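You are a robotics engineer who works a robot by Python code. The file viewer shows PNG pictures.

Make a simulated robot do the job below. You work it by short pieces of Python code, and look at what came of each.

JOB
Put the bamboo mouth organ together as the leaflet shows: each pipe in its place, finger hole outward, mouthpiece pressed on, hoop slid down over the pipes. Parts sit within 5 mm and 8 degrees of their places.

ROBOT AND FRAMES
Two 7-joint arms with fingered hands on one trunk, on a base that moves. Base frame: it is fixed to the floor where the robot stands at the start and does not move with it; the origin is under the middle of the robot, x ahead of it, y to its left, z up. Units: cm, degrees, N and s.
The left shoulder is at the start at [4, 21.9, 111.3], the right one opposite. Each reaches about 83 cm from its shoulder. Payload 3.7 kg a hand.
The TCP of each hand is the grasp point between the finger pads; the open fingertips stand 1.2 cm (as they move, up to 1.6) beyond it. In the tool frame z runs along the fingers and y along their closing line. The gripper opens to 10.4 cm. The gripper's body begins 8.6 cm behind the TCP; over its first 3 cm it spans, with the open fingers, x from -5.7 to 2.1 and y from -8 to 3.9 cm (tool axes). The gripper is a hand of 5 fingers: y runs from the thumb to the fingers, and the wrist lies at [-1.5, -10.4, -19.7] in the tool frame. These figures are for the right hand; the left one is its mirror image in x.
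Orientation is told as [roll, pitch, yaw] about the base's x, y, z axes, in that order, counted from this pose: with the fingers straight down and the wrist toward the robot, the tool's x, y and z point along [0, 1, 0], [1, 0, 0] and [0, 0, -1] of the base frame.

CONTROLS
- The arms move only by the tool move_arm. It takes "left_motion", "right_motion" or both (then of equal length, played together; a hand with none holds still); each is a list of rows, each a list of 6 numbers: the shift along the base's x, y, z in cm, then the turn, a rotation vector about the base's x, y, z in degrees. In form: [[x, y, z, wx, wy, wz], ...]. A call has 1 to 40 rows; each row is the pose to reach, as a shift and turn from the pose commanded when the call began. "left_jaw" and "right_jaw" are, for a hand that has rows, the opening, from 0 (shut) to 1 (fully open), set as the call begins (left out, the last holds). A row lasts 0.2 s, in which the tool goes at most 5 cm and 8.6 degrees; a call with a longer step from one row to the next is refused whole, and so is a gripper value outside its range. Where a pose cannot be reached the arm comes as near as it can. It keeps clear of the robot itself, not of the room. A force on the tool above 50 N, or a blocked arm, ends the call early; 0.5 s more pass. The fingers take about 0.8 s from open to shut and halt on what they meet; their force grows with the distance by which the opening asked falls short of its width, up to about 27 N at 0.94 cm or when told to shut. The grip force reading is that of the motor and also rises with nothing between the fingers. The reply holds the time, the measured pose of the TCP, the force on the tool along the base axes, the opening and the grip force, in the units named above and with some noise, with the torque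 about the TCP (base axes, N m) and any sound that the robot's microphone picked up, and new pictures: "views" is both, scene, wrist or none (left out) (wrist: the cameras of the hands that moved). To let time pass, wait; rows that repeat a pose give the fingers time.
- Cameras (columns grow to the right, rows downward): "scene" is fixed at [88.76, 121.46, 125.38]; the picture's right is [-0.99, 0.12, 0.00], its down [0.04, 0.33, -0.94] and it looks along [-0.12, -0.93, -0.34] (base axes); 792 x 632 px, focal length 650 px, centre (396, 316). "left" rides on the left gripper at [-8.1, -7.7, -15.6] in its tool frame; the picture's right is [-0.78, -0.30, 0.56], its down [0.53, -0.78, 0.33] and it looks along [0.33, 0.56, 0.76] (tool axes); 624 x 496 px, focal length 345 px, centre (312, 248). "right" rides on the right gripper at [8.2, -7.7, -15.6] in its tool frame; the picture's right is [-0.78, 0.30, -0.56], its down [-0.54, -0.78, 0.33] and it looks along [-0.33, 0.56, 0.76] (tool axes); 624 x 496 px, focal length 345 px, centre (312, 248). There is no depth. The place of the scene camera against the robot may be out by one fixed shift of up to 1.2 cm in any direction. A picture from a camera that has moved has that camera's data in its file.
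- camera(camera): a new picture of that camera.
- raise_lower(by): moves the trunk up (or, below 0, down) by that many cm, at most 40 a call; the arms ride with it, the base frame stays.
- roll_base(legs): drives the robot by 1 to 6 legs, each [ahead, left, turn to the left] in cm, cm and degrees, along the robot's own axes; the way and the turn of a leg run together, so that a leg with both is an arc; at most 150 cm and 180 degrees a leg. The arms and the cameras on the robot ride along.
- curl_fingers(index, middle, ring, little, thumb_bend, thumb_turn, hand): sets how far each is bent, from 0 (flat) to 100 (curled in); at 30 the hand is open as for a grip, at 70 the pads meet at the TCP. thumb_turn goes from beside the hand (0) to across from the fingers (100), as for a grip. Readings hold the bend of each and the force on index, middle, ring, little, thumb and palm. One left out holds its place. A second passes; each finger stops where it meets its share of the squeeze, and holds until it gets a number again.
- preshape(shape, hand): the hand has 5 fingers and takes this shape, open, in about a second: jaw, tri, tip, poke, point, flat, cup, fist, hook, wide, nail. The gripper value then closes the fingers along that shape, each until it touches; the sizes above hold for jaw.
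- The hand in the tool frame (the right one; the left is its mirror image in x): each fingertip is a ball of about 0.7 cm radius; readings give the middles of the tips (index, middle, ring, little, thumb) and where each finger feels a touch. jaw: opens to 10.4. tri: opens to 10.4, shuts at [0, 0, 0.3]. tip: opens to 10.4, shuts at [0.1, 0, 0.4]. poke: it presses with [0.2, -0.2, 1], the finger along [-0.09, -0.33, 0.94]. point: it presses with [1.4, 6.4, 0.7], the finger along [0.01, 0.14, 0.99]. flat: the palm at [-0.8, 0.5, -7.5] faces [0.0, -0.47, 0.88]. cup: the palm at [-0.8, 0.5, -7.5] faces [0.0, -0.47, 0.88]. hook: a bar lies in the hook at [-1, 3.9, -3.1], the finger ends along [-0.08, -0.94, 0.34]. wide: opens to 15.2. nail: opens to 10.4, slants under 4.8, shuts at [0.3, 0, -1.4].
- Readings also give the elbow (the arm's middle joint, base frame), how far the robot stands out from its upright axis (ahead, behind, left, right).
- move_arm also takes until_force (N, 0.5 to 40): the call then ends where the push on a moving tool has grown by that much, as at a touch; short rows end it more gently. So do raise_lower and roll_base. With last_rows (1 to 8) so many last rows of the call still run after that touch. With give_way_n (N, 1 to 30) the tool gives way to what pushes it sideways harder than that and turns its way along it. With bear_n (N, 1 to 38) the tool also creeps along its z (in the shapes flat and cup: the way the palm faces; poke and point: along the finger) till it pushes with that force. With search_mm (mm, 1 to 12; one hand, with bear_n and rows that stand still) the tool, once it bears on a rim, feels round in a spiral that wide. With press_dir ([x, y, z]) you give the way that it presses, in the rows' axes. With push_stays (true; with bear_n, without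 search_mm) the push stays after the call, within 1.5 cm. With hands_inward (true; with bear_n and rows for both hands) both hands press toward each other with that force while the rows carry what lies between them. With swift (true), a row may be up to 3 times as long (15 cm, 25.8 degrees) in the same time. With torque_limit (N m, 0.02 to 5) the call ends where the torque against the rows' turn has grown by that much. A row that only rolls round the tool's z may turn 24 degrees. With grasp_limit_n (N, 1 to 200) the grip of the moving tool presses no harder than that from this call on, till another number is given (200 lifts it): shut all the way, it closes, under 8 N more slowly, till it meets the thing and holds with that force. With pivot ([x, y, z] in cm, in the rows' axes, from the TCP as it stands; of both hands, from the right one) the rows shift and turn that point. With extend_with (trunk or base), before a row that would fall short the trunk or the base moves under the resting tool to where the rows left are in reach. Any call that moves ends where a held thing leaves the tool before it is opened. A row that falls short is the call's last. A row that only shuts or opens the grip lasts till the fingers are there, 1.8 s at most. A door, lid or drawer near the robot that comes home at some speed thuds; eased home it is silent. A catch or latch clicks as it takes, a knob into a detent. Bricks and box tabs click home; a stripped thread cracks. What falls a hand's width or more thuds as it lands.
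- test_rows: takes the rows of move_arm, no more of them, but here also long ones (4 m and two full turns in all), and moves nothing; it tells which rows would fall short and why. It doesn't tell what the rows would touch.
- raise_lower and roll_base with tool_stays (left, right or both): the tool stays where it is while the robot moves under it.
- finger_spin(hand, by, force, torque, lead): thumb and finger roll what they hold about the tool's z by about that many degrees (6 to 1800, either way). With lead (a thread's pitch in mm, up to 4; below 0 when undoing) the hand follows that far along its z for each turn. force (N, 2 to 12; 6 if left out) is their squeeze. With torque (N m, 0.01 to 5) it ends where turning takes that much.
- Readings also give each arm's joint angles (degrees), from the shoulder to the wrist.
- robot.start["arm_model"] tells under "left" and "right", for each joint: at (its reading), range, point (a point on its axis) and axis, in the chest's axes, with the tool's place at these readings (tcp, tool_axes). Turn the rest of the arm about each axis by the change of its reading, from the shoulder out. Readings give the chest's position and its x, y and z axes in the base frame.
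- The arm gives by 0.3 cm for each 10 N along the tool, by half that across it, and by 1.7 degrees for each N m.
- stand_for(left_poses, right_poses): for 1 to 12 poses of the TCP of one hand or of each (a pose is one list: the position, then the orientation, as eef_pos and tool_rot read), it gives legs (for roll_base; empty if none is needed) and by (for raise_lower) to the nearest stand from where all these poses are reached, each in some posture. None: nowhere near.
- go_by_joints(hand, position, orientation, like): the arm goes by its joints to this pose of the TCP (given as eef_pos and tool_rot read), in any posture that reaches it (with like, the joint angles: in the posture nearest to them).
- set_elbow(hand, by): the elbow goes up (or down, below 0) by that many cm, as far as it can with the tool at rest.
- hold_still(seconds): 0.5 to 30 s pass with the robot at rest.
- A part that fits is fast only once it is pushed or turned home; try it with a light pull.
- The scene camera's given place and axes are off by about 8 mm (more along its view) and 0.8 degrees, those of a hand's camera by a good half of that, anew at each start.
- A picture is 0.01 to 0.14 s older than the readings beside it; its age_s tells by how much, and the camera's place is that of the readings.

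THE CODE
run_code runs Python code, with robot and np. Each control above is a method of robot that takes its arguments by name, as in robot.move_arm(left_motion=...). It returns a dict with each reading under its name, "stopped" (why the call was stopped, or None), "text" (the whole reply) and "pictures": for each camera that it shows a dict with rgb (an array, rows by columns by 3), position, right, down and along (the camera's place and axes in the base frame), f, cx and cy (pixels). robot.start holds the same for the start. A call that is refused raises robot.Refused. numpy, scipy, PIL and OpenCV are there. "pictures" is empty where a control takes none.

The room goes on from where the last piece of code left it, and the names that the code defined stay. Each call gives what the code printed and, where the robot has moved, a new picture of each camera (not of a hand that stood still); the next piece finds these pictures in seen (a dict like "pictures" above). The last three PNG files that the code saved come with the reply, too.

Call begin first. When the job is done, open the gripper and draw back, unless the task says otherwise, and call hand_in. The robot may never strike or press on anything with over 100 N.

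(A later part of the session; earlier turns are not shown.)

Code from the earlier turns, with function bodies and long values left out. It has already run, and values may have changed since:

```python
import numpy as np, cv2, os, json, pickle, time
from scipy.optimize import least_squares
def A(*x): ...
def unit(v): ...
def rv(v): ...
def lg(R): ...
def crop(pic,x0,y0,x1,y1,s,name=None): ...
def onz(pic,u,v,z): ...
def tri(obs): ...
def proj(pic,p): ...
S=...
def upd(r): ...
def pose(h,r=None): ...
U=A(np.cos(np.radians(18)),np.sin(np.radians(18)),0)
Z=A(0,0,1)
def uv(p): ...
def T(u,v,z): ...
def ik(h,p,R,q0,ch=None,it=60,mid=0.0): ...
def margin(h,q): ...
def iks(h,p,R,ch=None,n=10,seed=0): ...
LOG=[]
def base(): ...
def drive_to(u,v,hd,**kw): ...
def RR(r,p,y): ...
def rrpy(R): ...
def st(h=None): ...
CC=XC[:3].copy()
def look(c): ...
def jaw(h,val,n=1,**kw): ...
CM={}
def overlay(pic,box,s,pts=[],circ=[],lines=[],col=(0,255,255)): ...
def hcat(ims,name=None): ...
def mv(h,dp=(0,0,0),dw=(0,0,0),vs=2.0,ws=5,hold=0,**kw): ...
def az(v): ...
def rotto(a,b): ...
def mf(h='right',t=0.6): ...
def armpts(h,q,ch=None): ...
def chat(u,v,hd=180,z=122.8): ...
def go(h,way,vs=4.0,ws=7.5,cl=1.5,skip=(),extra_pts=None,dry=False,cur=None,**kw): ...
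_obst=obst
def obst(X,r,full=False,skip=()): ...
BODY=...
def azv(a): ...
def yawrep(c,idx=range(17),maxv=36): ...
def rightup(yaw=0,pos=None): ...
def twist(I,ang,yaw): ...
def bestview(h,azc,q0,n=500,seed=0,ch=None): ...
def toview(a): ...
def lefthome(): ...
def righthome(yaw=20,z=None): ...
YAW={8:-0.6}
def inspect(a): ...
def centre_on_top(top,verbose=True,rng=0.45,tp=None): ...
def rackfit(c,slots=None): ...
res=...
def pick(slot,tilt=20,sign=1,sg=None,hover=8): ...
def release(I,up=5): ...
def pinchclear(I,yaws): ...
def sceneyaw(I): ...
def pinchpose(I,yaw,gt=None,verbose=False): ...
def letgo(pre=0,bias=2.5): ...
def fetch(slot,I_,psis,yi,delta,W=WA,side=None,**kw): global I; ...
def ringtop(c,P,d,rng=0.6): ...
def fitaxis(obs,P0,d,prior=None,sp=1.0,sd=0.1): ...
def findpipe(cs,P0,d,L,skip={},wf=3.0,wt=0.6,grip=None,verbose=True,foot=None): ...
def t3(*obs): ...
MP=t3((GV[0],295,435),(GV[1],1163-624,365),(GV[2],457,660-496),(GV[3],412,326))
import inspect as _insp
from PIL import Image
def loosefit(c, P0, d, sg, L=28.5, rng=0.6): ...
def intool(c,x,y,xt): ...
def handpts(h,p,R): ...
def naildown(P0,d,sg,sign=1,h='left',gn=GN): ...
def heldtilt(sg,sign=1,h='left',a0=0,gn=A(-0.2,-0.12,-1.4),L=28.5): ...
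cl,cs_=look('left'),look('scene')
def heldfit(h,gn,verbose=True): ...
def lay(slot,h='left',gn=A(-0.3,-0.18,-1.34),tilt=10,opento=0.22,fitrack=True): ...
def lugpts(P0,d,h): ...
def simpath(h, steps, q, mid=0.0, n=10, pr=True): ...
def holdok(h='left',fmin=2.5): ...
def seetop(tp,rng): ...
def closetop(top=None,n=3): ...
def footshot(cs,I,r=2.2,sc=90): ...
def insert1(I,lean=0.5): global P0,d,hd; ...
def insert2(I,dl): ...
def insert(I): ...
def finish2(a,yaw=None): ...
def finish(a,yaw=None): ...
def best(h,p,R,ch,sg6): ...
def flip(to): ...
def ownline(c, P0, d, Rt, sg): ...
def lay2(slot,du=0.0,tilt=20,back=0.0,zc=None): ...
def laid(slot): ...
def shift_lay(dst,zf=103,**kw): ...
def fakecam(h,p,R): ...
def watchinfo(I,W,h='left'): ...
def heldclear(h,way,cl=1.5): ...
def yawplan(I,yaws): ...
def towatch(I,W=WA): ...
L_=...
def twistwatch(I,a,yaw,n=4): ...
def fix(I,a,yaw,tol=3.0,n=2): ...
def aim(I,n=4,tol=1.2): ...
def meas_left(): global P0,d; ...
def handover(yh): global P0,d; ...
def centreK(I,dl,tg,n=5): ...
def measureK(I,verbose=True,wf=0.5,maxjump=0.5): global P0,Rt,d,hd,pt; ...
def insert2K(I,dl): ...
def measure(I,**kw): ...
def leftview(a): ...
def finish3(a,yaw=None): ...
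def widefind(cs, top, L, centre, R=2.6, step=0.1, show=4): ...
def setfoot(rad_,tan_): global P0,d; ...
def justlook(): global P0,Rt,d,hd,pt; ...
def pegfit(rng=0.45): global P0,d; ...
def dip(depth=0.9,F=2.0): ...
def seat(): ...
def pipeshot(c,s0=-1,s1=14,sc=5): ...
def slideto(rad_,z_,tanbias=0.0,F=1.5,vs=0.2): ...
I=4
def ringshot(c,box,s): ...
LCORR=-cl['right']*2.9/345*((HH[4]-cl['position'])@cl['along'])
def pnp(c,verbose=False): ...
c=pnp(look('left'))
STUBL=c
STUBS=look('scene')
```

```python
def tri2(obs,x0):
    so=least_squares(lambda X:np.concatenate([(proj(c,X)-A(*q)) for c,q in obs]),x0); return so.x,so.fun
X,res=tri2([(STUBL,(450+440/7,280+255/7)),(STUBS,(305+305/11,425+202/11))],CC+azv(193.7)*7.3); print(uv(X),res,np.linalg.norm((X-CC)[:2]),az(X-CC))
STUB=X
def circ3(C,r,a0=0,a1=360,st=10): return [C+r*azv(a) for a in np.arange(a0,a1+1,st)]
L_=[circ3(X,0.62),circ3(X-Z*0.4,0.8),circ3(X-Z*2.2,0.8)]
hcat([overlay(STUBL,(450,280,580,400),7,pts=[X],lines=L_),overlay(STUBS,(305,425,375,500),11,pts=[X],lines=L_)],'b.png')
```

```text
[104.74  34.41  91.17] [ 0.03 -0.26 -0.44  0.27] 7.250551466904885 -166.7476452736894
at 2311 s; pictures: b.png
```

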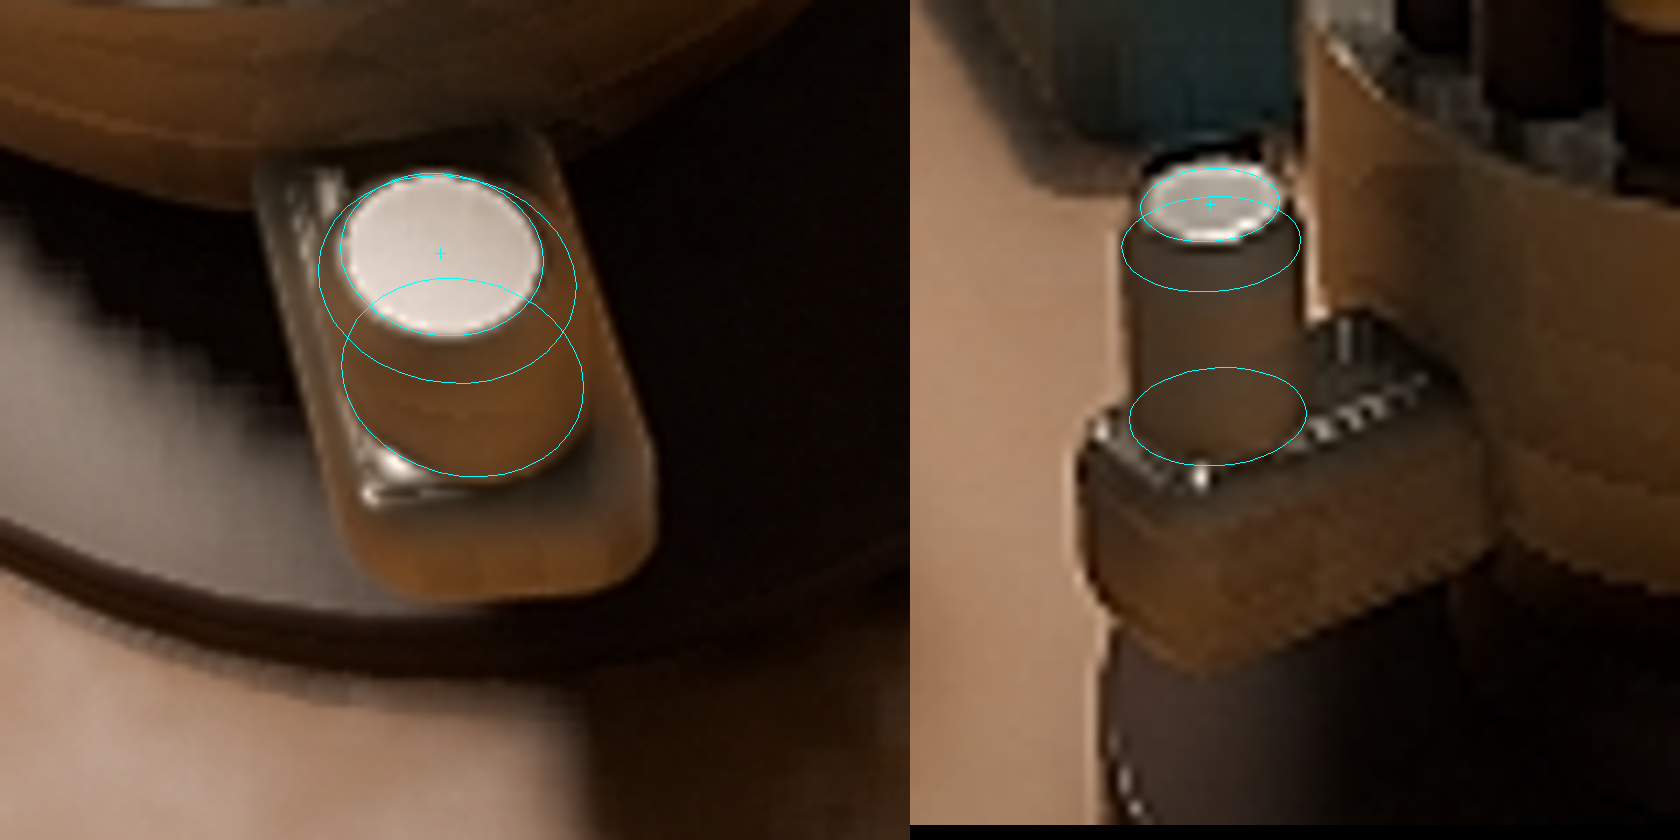

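```python
LCORR190=LCORR; LCORR=None
lefthome(); r=upd(robot.set_elbow(hand='left',by=-25)); st('left'); st('right')
sc=look('scene')
for nm,q in (('cooler FL',(68,520)),('cooler FR',(168,499)),('door',(190,280))): print(nm,uv(onz(sc,q[0],q[1],0)).round(0))
for q in ((152,295),(160,287),(205,398),(250,630)): print('table',uv(onz(sc,q[0],q[1],82.3)).round(0))
print('origin',uv(A(0,0,0)).round(0))
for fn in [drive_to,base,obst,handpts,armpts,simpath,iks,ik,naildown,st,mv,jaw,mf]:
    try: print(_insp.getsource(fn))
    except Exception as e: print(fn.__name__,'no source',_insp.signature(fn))
print(S['last']['text'])
```

```text
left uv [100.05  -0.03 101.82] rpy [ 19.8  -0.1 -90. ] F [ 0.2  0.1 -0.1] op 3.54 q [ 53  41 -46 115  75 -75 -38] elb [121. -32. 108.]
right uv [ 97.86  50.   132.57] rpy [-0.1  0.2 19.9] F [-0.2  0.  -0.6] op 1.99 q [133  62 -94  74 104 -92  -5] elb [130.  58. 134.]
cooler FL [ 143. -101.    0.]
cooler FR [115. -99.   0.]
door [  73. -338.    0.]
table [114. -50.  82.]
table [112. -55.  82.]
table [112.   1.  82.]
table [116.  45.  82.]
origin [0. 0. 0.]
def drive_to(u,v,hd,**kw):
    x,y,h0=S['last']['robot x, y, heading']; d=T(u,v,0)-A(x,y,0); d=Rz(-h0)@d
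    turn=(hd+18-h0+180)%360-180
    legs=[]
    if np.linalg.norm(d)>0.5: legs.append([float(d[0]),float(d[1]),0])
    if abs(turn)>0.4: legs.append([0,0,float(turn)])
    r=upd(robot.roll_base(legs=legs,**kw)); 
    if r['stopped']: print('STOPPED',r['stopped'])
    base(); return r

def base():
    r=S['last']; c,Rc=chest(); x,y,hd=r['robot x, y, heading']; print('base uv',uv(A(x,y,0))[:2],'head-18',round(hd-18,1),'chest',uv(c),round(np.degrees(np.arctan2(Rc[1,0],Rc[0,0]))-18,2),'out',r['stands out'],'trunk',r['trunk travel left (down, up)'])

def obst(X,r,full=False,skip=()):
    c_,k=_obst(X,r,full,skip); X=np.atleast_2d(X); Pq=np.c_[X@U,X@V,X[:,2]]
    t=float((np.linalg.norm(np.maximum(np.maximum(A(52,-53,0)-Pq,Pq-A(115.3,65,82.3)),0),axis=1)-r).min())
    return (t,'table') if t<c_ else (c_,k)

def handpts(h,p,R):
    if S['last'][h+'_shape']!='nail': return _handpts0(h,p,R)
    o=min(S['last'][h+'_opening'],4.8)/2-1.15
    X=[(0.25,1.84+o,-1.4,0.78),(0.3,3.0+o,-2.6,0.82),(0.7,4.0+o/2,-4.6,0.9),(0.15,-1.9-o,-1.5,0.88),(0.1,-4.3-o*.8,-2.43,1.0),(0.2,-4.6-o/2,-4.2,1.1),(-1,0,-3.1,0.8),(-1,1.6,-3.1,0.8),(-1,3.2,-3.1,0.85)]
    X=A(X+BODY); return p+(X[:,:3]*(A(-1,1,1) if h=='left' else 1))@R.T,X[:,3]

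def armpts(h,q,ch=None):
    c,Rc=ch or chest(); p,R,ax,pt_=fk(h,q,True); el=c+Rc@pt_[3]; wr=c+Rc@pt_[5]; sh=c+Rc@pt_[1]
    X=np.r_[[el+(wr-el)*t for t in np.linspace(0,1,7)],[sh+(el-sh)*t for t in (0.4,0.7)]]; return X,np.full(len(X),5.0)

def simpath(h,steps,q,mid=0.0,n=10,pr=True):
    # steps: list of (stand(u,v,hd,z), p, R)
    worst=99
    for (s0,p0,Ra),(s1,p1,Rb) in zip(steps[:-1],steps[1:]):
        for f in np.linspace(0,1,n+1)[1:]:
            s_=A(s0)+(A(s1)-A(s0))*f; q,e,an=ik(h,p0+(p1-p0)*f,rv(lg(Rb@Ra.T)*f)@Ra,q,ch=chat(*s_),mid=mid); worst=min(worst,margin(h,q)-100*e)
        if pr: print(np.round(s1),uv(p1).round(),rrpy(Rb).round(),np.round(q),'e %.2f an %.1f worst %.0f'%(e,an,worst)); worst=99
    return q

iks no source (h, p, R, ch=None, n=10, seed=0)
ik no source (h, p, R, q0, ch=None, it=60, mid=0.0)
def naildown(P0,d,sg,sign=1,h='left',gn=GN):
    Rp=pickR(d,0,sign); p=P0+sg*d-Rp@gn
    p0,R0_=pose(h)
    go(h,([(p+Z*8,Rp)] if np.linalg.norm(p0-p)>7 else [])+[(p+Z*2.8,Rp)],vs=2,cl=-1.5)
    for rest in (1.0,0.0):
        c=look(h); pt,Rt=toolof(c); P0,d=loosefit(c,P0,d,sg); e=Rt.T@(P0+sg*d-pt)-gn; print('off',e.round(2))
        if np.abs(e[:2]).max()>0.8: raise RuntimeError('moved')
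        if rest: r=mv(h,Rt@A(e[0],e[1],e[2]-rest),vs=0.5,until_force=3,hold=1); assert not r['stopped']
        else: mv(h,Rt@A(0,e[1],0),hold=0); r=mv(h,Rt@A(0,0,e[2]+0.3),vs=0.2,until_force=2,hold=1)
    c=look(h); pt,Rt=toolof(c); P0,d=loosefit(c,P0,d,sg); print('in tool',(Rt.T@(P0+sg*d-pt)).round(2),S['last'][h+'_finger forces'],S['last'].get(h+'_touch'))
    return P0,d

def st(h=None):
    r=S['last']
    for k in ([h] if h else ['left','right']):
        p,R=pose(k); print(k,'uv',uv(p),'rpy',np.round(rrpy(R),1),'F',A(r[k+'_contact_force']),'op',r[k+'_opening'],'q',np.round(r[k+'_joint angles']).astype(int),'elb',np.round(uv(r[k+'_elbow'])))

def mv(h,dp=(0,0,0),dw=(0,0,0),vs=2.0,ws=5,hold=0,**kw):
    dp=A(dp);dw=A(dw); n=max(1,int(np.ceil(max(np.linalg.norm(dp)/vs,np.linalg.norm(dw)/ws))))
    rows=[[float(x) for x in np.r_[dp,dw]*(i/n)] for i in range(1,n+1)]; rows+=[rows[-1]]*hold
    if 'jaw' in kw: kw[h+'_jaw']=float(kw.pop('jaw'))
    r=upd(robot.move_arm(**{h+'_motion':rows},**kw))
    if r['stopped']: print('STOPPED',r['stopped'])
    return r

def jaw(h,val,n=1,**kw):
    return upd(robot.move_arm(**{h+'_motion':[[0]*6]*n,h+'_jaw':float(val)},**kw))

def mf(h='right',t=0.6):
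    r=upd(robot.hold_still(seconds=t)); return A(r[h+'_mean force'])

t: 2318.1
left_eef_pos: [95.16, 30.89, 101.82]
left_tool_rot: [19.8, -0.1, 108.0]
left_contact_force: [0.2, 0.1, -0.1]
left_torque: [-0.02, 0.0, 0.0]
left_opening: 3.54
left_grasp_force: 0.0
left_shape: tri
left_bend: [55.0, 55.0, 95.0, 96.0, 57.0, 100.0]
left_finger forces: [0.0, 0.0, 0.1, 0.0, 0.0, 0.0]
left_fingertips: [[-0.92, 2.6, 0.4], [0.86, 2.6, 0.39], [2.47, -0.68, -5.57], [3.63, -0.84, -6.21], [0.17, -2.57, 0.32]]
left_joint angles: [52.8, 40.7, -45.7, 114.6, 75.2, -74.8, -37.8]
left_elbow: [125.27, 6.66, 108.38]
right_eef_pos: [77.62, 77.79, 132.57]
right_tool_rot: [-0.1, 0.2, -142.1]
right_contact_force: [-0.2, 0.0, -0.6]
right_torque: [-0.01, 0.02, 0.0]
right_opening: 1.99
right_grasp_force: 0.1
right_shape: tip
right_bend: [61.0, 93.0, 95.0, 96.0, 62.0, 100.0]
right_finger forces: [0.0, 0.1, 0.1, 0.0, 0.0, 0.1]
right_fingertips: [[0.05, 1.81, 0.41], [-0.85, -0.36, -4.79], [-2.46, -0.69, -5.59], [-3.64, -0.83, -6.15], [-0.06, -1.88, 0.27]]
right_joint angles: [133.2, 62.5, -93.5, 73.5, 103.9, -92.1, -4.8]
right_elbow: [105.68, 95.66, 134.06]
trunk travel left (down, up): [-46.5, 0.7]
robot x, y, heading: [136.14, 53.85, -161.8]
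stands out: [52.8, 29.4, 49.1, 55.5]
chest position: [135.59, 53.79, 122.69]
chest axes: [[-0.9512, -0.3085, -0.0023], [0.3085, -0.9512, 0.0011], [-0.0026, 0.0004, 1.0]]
at 2318 s; pictures: scene, left
```

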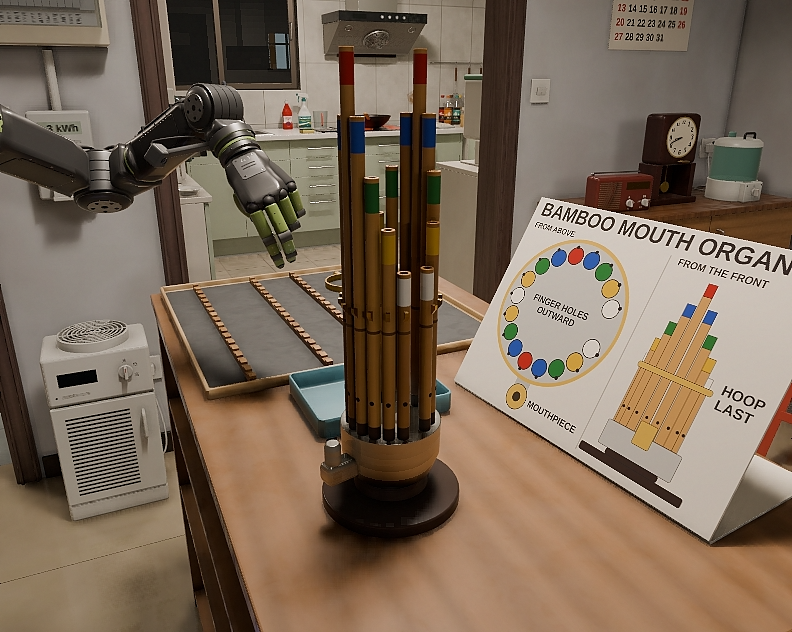

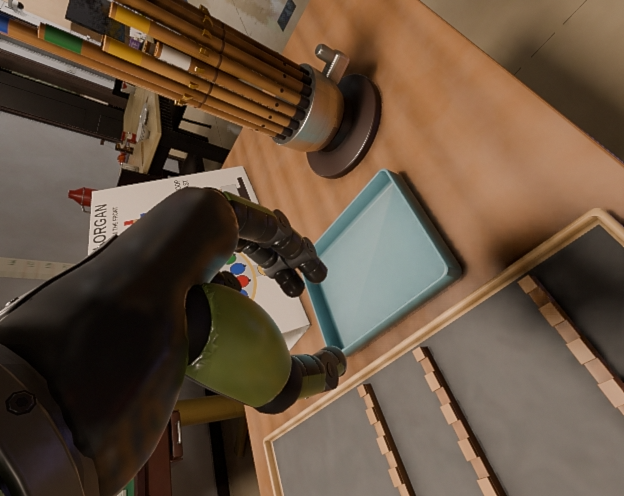

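```python
def RT(h,a,t):
    z=-np.cos(np.radians(t))*Z+np.sin(np.radians(t))*azv(a); x=np.sin(np.radians(t))*Z+np.cos(np.radians(t))*azv(a)
    if h=='left': x=-x
    return np.c_[x,np.cross(z,x),z]
print(np.round(rrpy(RT('right',90,0))),np.round(rrpy(RT('right',13,45))),np.round(rrpy(RT('left',-90,45))))
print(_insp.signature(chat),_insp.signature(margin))
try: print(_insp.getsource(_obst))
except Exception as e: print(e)
o=iks('right',STUB+Z*1.4,RT('right',13,45)); print(type(o),o[:3] if len(o) else o)
for h in ('left','right'): print([j['range'] for j in robot.start['arm_model'][h]['joints']] if 'joints' in robot.start['arm_model'][h] else robot.start['arm_model'][h].keys())
```

```text
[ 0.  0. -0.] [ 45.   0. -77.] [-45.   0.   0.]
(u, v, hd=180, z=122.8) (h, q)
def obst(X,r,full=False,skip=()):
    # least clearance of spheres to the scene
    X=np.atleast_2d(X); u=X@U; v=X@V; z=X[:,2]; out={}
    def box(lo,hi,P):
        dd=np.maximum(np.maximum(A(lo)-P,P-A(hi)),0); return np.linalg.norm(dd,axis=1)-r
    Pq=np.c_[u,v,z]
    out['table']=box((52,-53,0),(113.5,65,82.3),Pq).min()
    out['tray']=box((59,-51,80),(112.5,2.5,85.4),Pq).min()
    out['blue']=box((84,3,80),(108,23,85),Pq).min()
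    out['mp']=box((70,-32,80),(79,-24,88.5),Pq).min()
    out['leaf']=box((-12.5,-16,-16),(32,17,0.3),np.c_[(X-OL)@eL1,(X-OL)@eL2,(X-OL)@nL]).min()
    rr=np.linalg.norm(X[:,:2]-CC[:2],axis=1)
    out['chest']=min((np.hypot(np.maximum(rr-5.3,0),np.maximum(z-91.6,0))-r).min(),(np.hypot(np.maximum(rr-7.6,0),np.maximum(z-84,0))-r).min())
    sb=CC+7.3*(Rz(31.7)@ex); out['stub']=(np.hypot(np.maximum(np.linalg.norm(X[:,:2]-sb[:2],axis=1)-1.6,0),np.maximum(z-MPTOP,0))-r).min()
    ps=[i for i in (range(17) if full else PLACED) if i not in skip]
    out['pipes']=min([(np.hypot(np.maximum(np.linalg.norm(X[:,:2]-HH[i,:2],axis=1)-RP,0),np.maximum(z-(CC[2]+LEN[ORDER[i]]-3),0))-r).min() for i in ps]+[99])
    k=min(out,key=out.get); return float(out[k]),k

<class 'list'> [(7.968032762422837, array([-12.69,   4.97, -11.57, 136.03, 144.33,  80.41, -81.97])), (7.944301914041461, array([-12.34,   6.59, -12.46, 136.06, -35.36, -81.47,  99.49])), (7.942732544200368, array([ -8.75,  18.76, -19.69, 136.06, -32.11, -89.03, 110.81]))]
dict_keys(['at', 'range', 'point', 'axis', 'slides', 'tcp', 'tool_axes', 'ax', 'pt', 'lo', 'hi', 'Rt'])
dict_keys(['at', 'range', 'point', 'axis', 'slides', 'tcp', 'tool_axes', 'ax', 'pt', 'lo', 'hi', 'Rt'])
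at 2318 s; pictures: none, as the robot has not moved
```

```python
for h in ('left','right'): print(robot.start['arm_model'][h]['range'])
def best(h,p,R,stand,n=6):
    o=iks(h,p,R,ch=chat(*stand),n=n)
    return (round(o[0][0]),np.round(o[0][1]).astype(int).tolist()) if len(o) else None
pg=STUB+Z*1.4
print('place right')
for stand in ((146,9,180,122.8),(152,0,180,115),(158,-5,180,112),(160,10,180,112),(155,-10,160,112)):
    for t in (45,60): print(stand,t,best('right',pg,RT('right',13,t),stand))
print('pick right')
pk=MP-Z*1.9
for stand in ((146,-45,180,112),(146,-45,180,100),(146,-30,180,105),(150,-30,200,105)):
    for a in (15,40): print(stand,a,best('right',pk,RT('right',a,45),stand))
```

```text
[[-66.0, 170.0], [-23.0, 147.0], [-147.0, 147.0], [2.0, 144.0], [-164.0, 164.0], [-115.0, 115.0], [-172.0, 172.0]]
[[-66.0, 170.0], [-23.0, 147.0], [-147.0, 147.0], [2.0, 144.0], [-164.0, 164.0], [-115.0, 115.0], [-172.0, 172.0]]
place right
(146, 9, 180, 122.8) 45 (9, [-12, 5, -11, 135, 145, 80, -82])
(146, 9, 180, 122.8) 60 (11, [-13, 32, -28, 133, 140, 78, -41])
(152, 0, 180, 115) 45 (12, [42, 70, -58, 132, 14, -91, 150])
(152, 0, 180, 115) 60 (11, [-5, 20, 4, 133, -14, -71, 105])
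(158, -5, 180, 112) 45 (25, [19, 43, -7, 119, 7, -90, 107])
(158, -5, 180, 112) 60 (23, [7, 41, -2, 121, -2, -72, 118])
(160, 10, 180, 112) 45 (14, [23, -9, -3, 117, 144, 90, -102])
(160, 10, 180, 112) 60 (23, [17, 13, -17, 121, -28, -84, 109])
(155, -10, 160, 112) 45 (40, [58, 48, -59, 104, 21, -74, 124])
(155, -10, 160, 112) 60 (37, [25, 25, -15, 107, 2, -64, 101])
pick right
(146, -45, 180, 112) 15 (33, [53, 12, -48, 70, -8, -82, 128])
(146, -45, 180, 112) 40 (50, [55, 27, -57, 78, 13, -60, 115])
(146, -45, 180, 100) 15 (22, [72, 19, -62, 76, 13, -93, 131])
(146, -45, 180, 100) 40 (46, [74, 32, -67, 83, 29, -69, 116])
(146, -30, 180, 105) 15 (17, [70, -6, -62, 53, 0, -90, 137])
(146, -30, 180, 105) 40 (31, [67, 8, -63, 71, 12, -74, 121])
(150, -30, 200, 105) 15 (31, [97, 23, -116, 70, -131, 84, -12])
(150, -30, 200, 105) 40 (36, [62, 35, -57, 84, 15, -79, 125])
at 2318 s; pictures: none, as the robot has not moved
```

```python
print(type(LOG),len(LOG),type(LOG[0]))
seenb=[]
for r in LOG:
    try:
        x,y,h_=(r if isinstance(r,dict) else r[-1])['robot x, y, heading']; q=tuple(np.round(uv(A(x,y,0))[:2]/3)*3)+(round((h_-18)%360/10)*10,)
        if not seenb or seenb[-1]!=q: seenb.append(q)
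    except Exception as e: pass
print([tuple(int(a) for a in q) for q in seenb][:60])
```

```text
<class 'list'> 1261 <class 'dict'>
[]
at 2318 s; pictures: none, as the robot has not moved
```

```python
print(list(LOG[-1].keys())[:40])
k=[k for k in LOG[-1] if 'chest' in str(k) or 'robot' in str(k)]; print(k)
```

```text
['position', 'right', 'down', 'along', 'f', 'cx', 'cy', 'age_s', 'rgb', 'cam', 'st', ('raw', (0.5, 0.5, 0))]
[]
at 2318 s; pictures: none, as the robot has not moved
```

```python
print(type(LOG[-1]['st']), list(LOG[-1]['st'].keys())[:20] if isinstance(LOG[-1]['st'],dict) else LOG[-1]['st'])
Pf=[T(u,v,0) for u in (175,195) for v in (-50,-10,30)]
cand=[]
for i,c in enumerate(LOG):
    n=0
    for P in Pf:
        if (P-c['position'])@c['along']>20:
            q=proj(c,P); n+=int(0<q[0]<c['rgb'].shape[1] and 0<q[1]<c['rgb'].shape[0] and (c['cam']=='scene' or not(q[1]>190 and (q[0]<330 if c['cam']=='left' else q[0]>300))))
    if n>=3: cand.append((i,c['cam'],n))
print(len(cand),cand[:60])
```

```text
<class 'dict'> ['stopped', 't', 'left_eef_pos', 'left_tool_rot', 'left_contact_force', 'left_torque', 'left_opening', 'left_grasp_force', 'left_shape', 'left_bend', 'left_finger forces', 'left_fingertips', 'left_joint angles', 'left_elbow', 'right_eef_pos', 'right_tool_rot', 'right_contact_force', 'right_torque', 'right_opening', 'right_grasp_force']
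19 [(0, 'right', 4), (1, 'right', 6), (177, 'right', 4), (178, 'right', 5), (179, 'right', 6), (318, 'right', 4), (447, 'right', 4), (838, 'right', 4), (842, 'right', 4), (854, 'right', 3), (856, 'right', 3), (857, 'right', 3), (858, 'right', 3), (859, 'right', 3), (860, 'right', 3), (862, 'right', 3), (865, 'right', 3), (867, 'right', 3), (1036, 'right', 3)]
at 2318 s; pictures: none, as the robot has not moved
```

```python
seenb=[]
for c in LOG:
    x,y,h_=c['st']['robot x, y, heading']; q=tuple(np.round(uv(A(x,y,0))[:2]/3)*3)+(round((h_-18)%360/10)*10,)
    if not seenb or seenb[-1]!=q: seenb.append(q)
print([tuple(int(a) for a in q) for q in seenb][:60])
def fl(c):
    ok=lambda P:(P-c['position'])@c['along']>15
    ls=[[P for P in [T(u,v,0) for v in range(-80,61,5)] if ok(P)] for u in (150,175,200)]+[[P for P in [T(u,v,0) for u in range(120,201,5)] if ok(P)] for v in (-80,-40,0,40)]
    return overlay(c,(0,0,623,495),1,lines=[l for l in ls if len(l)>1])
hcat([fl(LOG[i]) for i in (1,179,842)],'b.png')
```

```text
[(0, 0, 340), (153, 6, 180), (147, 9, 180), (150, -15, 130), (150, -15, 180), (147, 9, 180)]
at 2318 s; pictures: b.png
```

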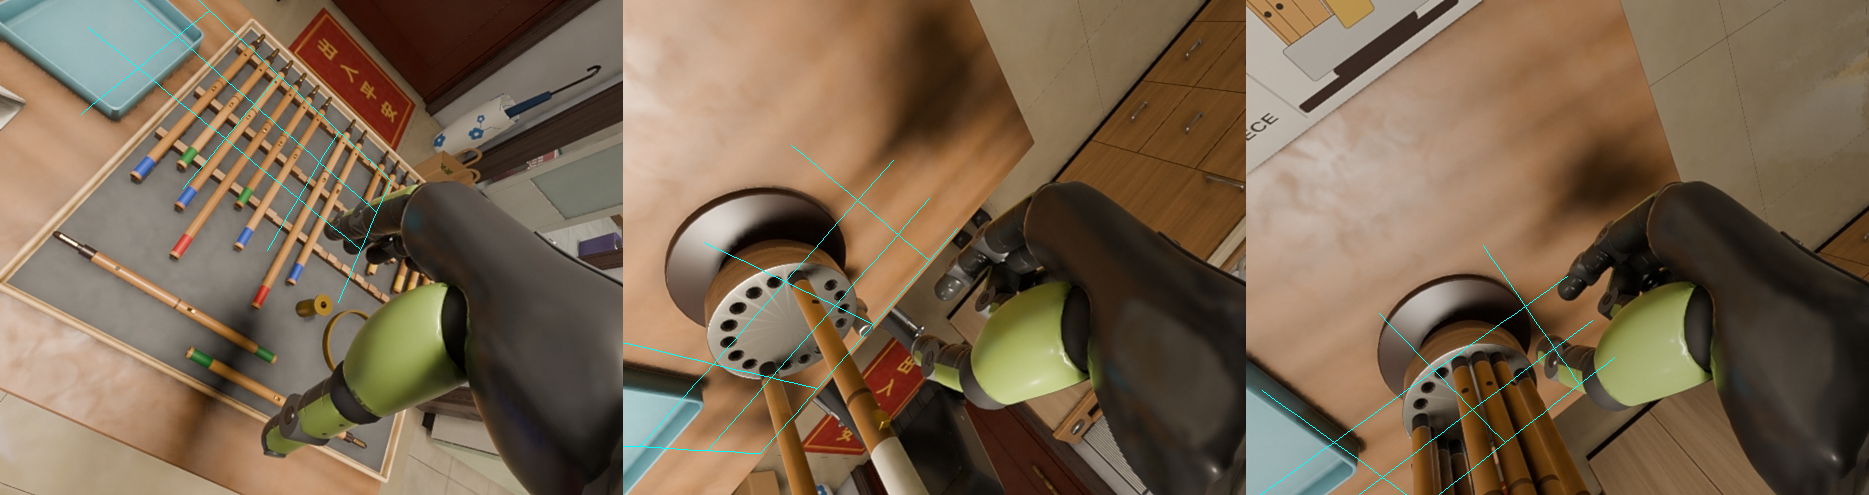

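```python
c=LOG[1]
for nm,q in (('mat',(290,48)),('mat2',(390,160)),('umb',(440,125)),('basket',(425,175))): print(nm,uv(onz(c,q[0],q[1],0)).round(0))
def freeview(c,P):
    if (P-c['position'])@c['along']<20: return False
    q=proj(c,P)
    if not(0<q[0]<c['rgb'].shape[1] and 0<q[1]<c['rgb'].shape[0]): return False
    if c['cam']!='scene' and q[1]>190 and (q[0]<330 if c['cam']=='left' else q[0]>300): return False
    f=(c['position'][2]-82.3)/(c['position'][2]-P[2]); X=uv(c['position']+(P-c['position'])*f)
    return not(52<X[0]<116 and -55<X[1]<65)
for P in (T(170,-60,0),T(185,-30,0),T(190,0,0),T(165,-70,0)):
    l=[(i,c['cam'][0]) for i,c in enumerate(LOG) if freeview(c,P)]; print(uv(P),len(l),l[:8],l[-4:])
```

```text
mat [220.   4.   0.]
mat2 [211. -74.   0.]
umb [271. -98.   0.]
basket [ 224. -100.   -0.]
[170. -60.   0.] 106 [(7, 'r'), (145, 'r'), (148, 'r'), (150, 'r'), (151, 'r'), (152, 'r'), (154, 'r'), (157, 'r')] [(968, 'r'), (971, 'r'), (973, 'r'), (1157, 'r')]
[185. -30.   0.] 49 [(404, 'r'), (406, 'r'), (407, 'r'), (408, 'r'), (409, 'r'), (410, 'r'), (411, 'r'), (412, 'r')] [(860, 'r'), (862, 'r'), (865, 'r'), (867, 'r')]
[190.   0.   0.] 0 [] []
[165. -70.   0.] 132 [(7, 'r'), (145, 'r'), (148, 'r'), (150, 'r'), (151, 'r'), (152, 'r'), (154, 'r'), (157, 'r')] [(1164, 'r'), (1166, 'r'), (1169, 'r'), (1171, 'r')]
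at 2318 s; pictures: none, as the robot has not moved
```

```python
hcat([fl(LOG[i]) for i in (145,408,1157)],'b.png')
```

```text
at 2318 s; pictures: b.png
```

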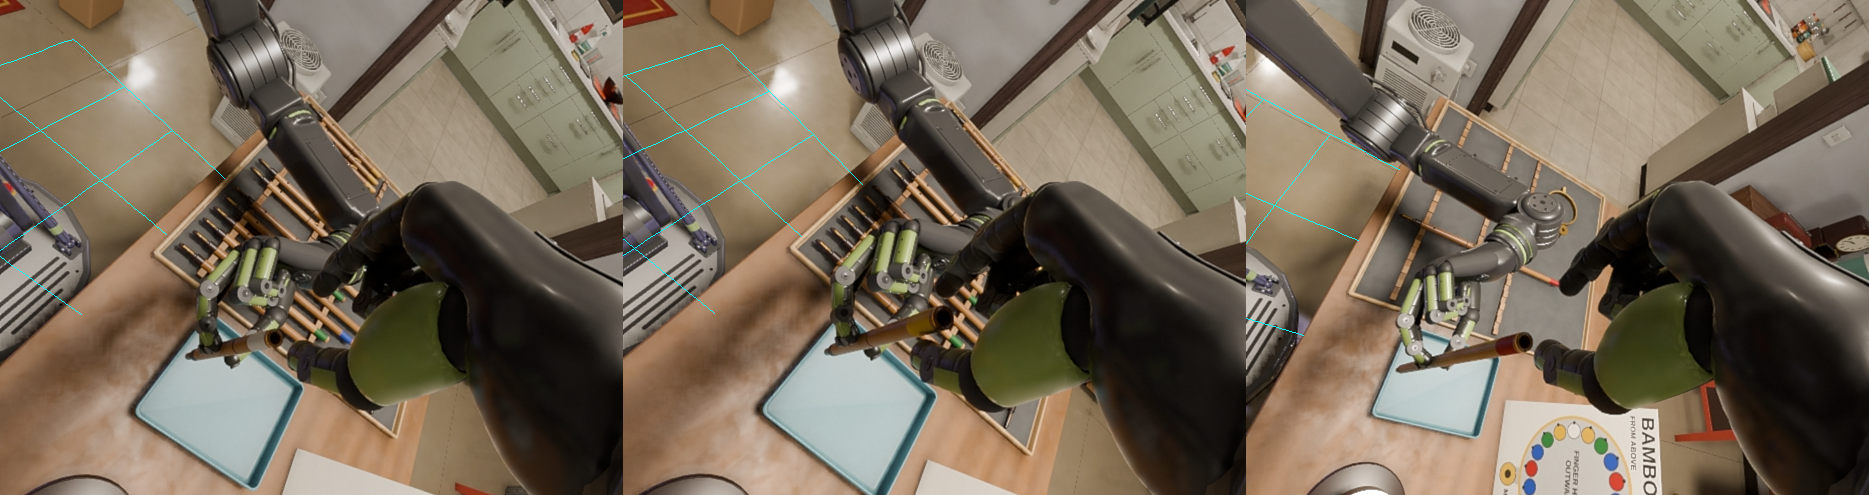

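```python
go('left',[(T(104,-5,112),RR(10,0,-60))])
r=upd(robot.roll_base(legs=[[-14,0,0],[0,47,0]])); print(r['stopped']); base()
drive_to(147.5,-38,180); st()
```

```text
None
base uv [159.96 -37.28] head-18 -179.5 chest [159.92 -37.23 122.57] -179.73 out [52.8, 29.4, 51.3, 55.3] trunk [-46.4, 0.7]
base uv [147.77 -38.2 ] head-18 -179.9 chest [147.5  -37.93 122.47] -180.01 out [53.1, 29.3, 51.2, 55.4] trunk [-46.4, 0.7]
left uv [105.82 -52.19 111.87] rpy [ 10.1   0.1 -60.3] F [-0.1 -0.2 -0.5] op 3.54 q [ 64  45 -37 124  78 -92   2] elb [123. -82. 114.]
right uv [ 99.62   2.57 132.43] rpy [-0.1  0.4 20. ] F [ 0.5  0.6 -0.1] op 1.99 q [133  62 -94  73 104 -92  -5] elb [132.  11. 134.]
at 2326 s; pictures: scene, right, left
```

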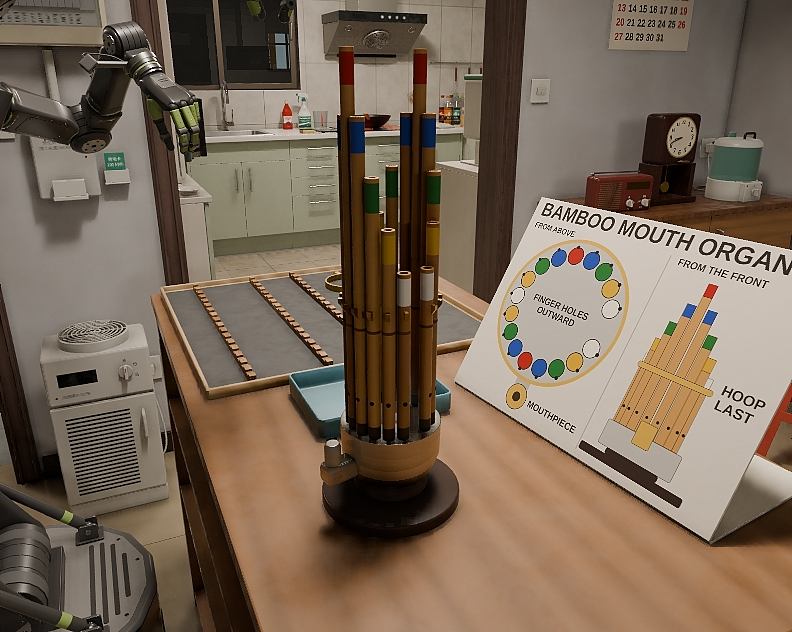

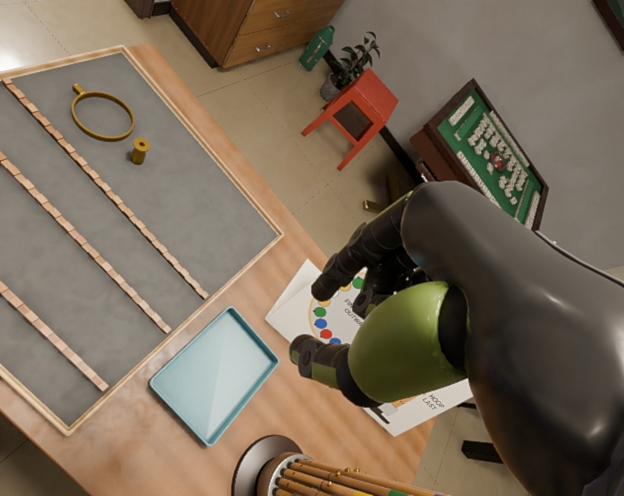

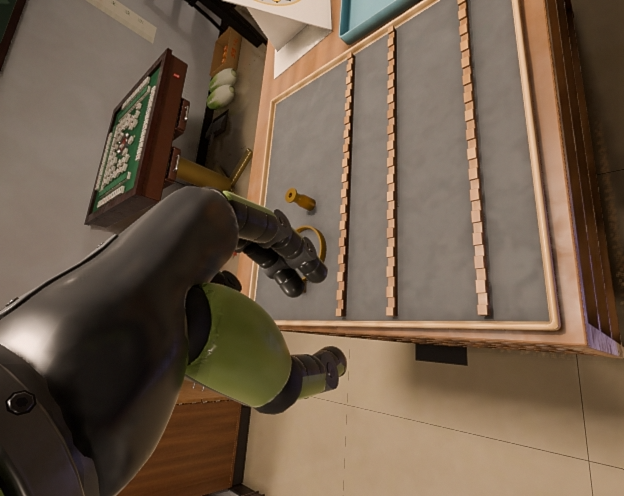

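```python
go('right',[(T(98,-8,115),RR(10,0,-10))]); r=upd(robot.raise_lower(by=-10)); base(); st('right')
go('right',[(T(86,-20,97),RT('right',40,40))]); st('right')
c1=look('right'); Image.fromarray(c1['rgb']).resize((1248,992),Image.LANCZOS).save('a.png')
```

```text
base uv [147.78 -38.21] head-18 -179.9 chest [147.74 -38.07 112.55] -180.02 out [54.0, 36.6, 51.1, 57.9] trunk [-36.4, 10.7]
right uv [ 98.25  -7.94 105.21] rpy [ 9.9 -0.2 -9.9] F [-0.7 -0.2  1. ] op 1.99 q [ 120   69 -104  111   80  -70   57] elb [132.  13. 119.]
right uv [ 86.09 -20.22  96.68] rpy [ 39.6   0.  -50.2] F [0.2 0.5 1. ] op 1.99 q [  97   44 -103  105   40  -68  138] elb [120.   5. 115.]
at 2332 s; pictures: scene, right, left, a.png
```

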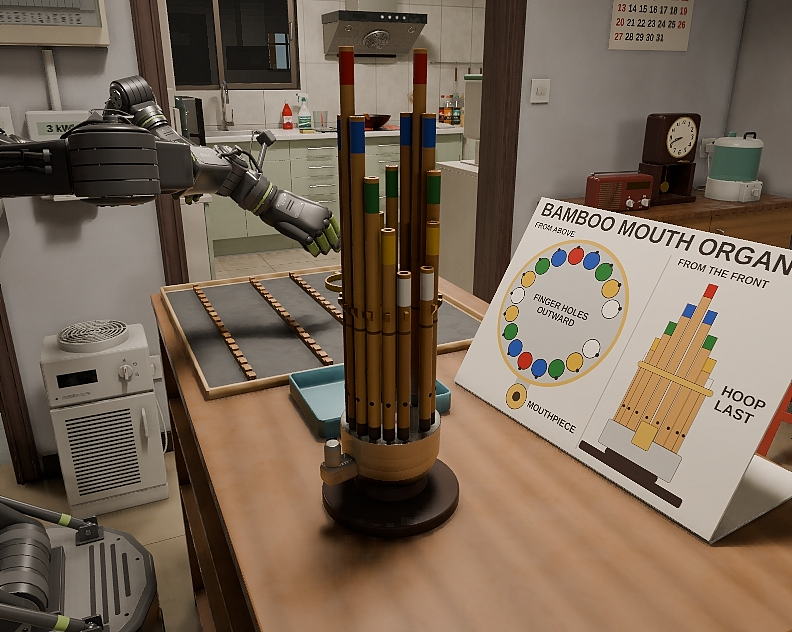

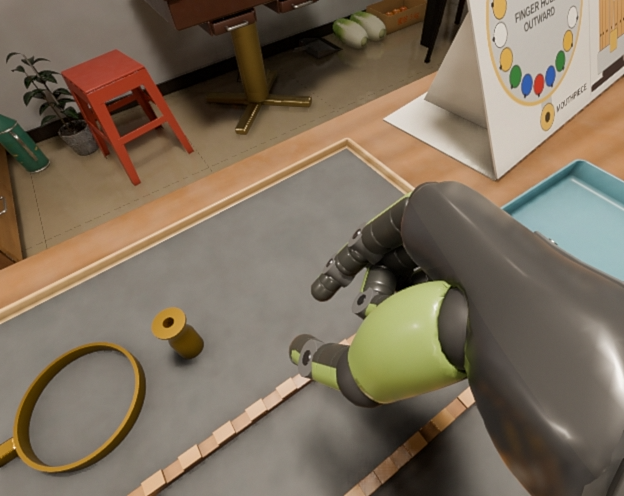

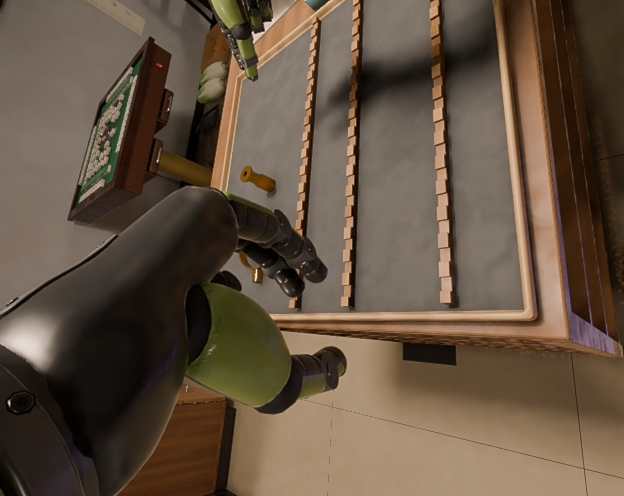

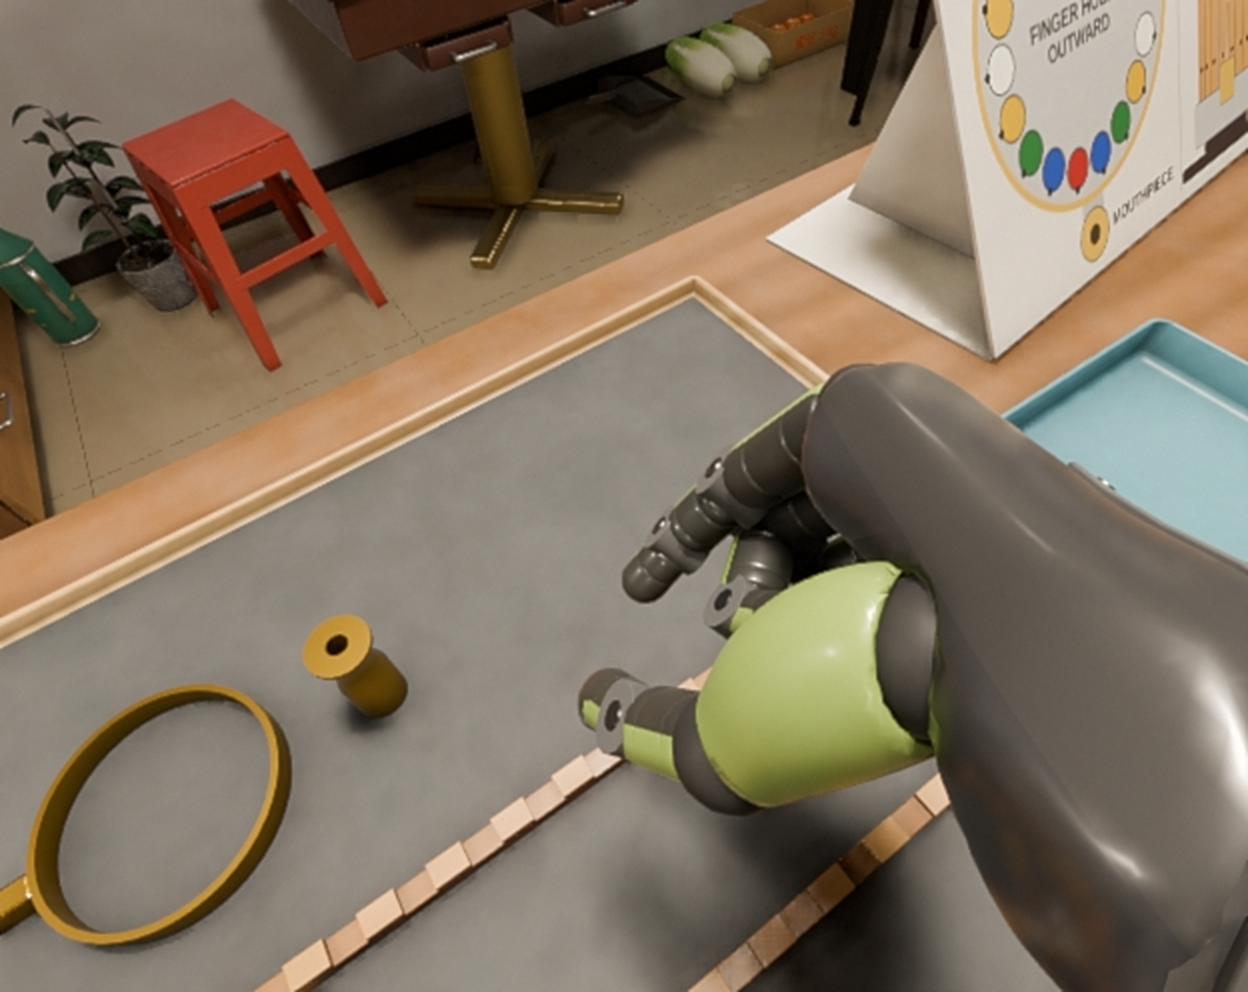

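```python
def aimcam(h,cp,tg,pix,roll):
    t,M=CM[h]; v=unit(M@A((pix[0]-312)/345,(pix[1]-248)/345,1)); w=unit(tg-cp)
    R=rv(w*roll)@rv(rotto(v,w)); return cp-R@t,R
def scanview(h,cp,tg,pixs,top=4):
    q0=A(S['last'][h+'_joint angles']); p0,Ra=pose(h); out=[]
    for pix in pixs:
        for roll in range(-180,180,15):
            p,R=aimcam(h,cp,tg,pix,roll); c_,k=obst(*handpts(h,p,R))
            if c_<2.0 or np.linalg.norm(lg(R@Ra.T))>100: continue
            q=q0; e=0
            for f in np.linspace(0,1,6)[1:]: q,e,an=ik(h,p0+(p-p0)*f,rv(lg(R@Ra.T)*f)@Ra,q,it=25)
            if e<0.1 and an<1 and obst(*armpts(h,q))[0]>2: out.append((round(margin(h,q)),round(c_,1),pix,roll,uv(p).round(0),np.round(rrpy(R))))
    out.sort(key=lambda o:-o[0]); 
    for o in out[:top]: print(o)
    return out
TAB=T(75.7,-44.7,83.2)
o=scanview('left',T(91,-47,93),TAB,[(420,130),(450,300),(300,100),(480,380)])
print(BODY)
```

```text
(42, 2.4, (480, 380), -60, array([ 72., -46.,  91.]), array([ 28., -42., -51.]))
(39, 2.7, (420, 130), -90, array([ 73., -53.,  90.]), array([ 53.,   2., -48.]))
(38, 3.0, (480, 380), -45, array([ 72., -44.,  91.]), array([ 38., -33., -66.]))
(36, 4.0, (420, 130), -75, array([ 72., -51.,  92.]), array([ 62.,  10., -56.]))
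[(0.3, -3.6, -5, 1.2), (0.8, -3.2, -8, 1.9), (1.2, 3.3, -7.8, 1.2), (-2.6, -0.6, -4.3, 0.9), (-2.6, 2.3, -4.1, 0.9), (-3.8, -0.8, -5.6, 0.9), (-4, 1.3, -5.6, 0.9), (-4.3, 1.8, -8.8, 1.3), (-1.5, 0, -10.5, 3.4), (-1.5, -3.5, -12.5, 3.8), (-1.5, -7, -15.5, 3.8), (-1.5, -10.4, -19.7, 4.5), (8.6, -8.2, -16.3, 2.8)]
at 2332 s; pictures: none, as the robot has not moved
```

```python
p,R=aimcam('left',T(91,-47,93.5),TAB,(420,130),-75)
go('left',[(p+Z*6+U*8,R),(p,R)]); st('left')
c2=look('left'); c1=look('right')
q=proj(c2,TAB); print(q,proj(c2,MP))
Image.fromarray(c2['rgb']).resize((1560,1240),Image.LANCZOS).save('a.png')
```

```text
left uv [ 71.84 -50.63  91.62] rpy [ 62.1  12.2 -56.3] F [ 0.4  0.6 -0.5] op 3.54 q [ 70  13 -67  58  19 -49 -29] elb [114. -66. 103.]
[415.16 132.74] [ 165.84 -132.44]
at 2334 s; pictures: scene, left, a.png
```

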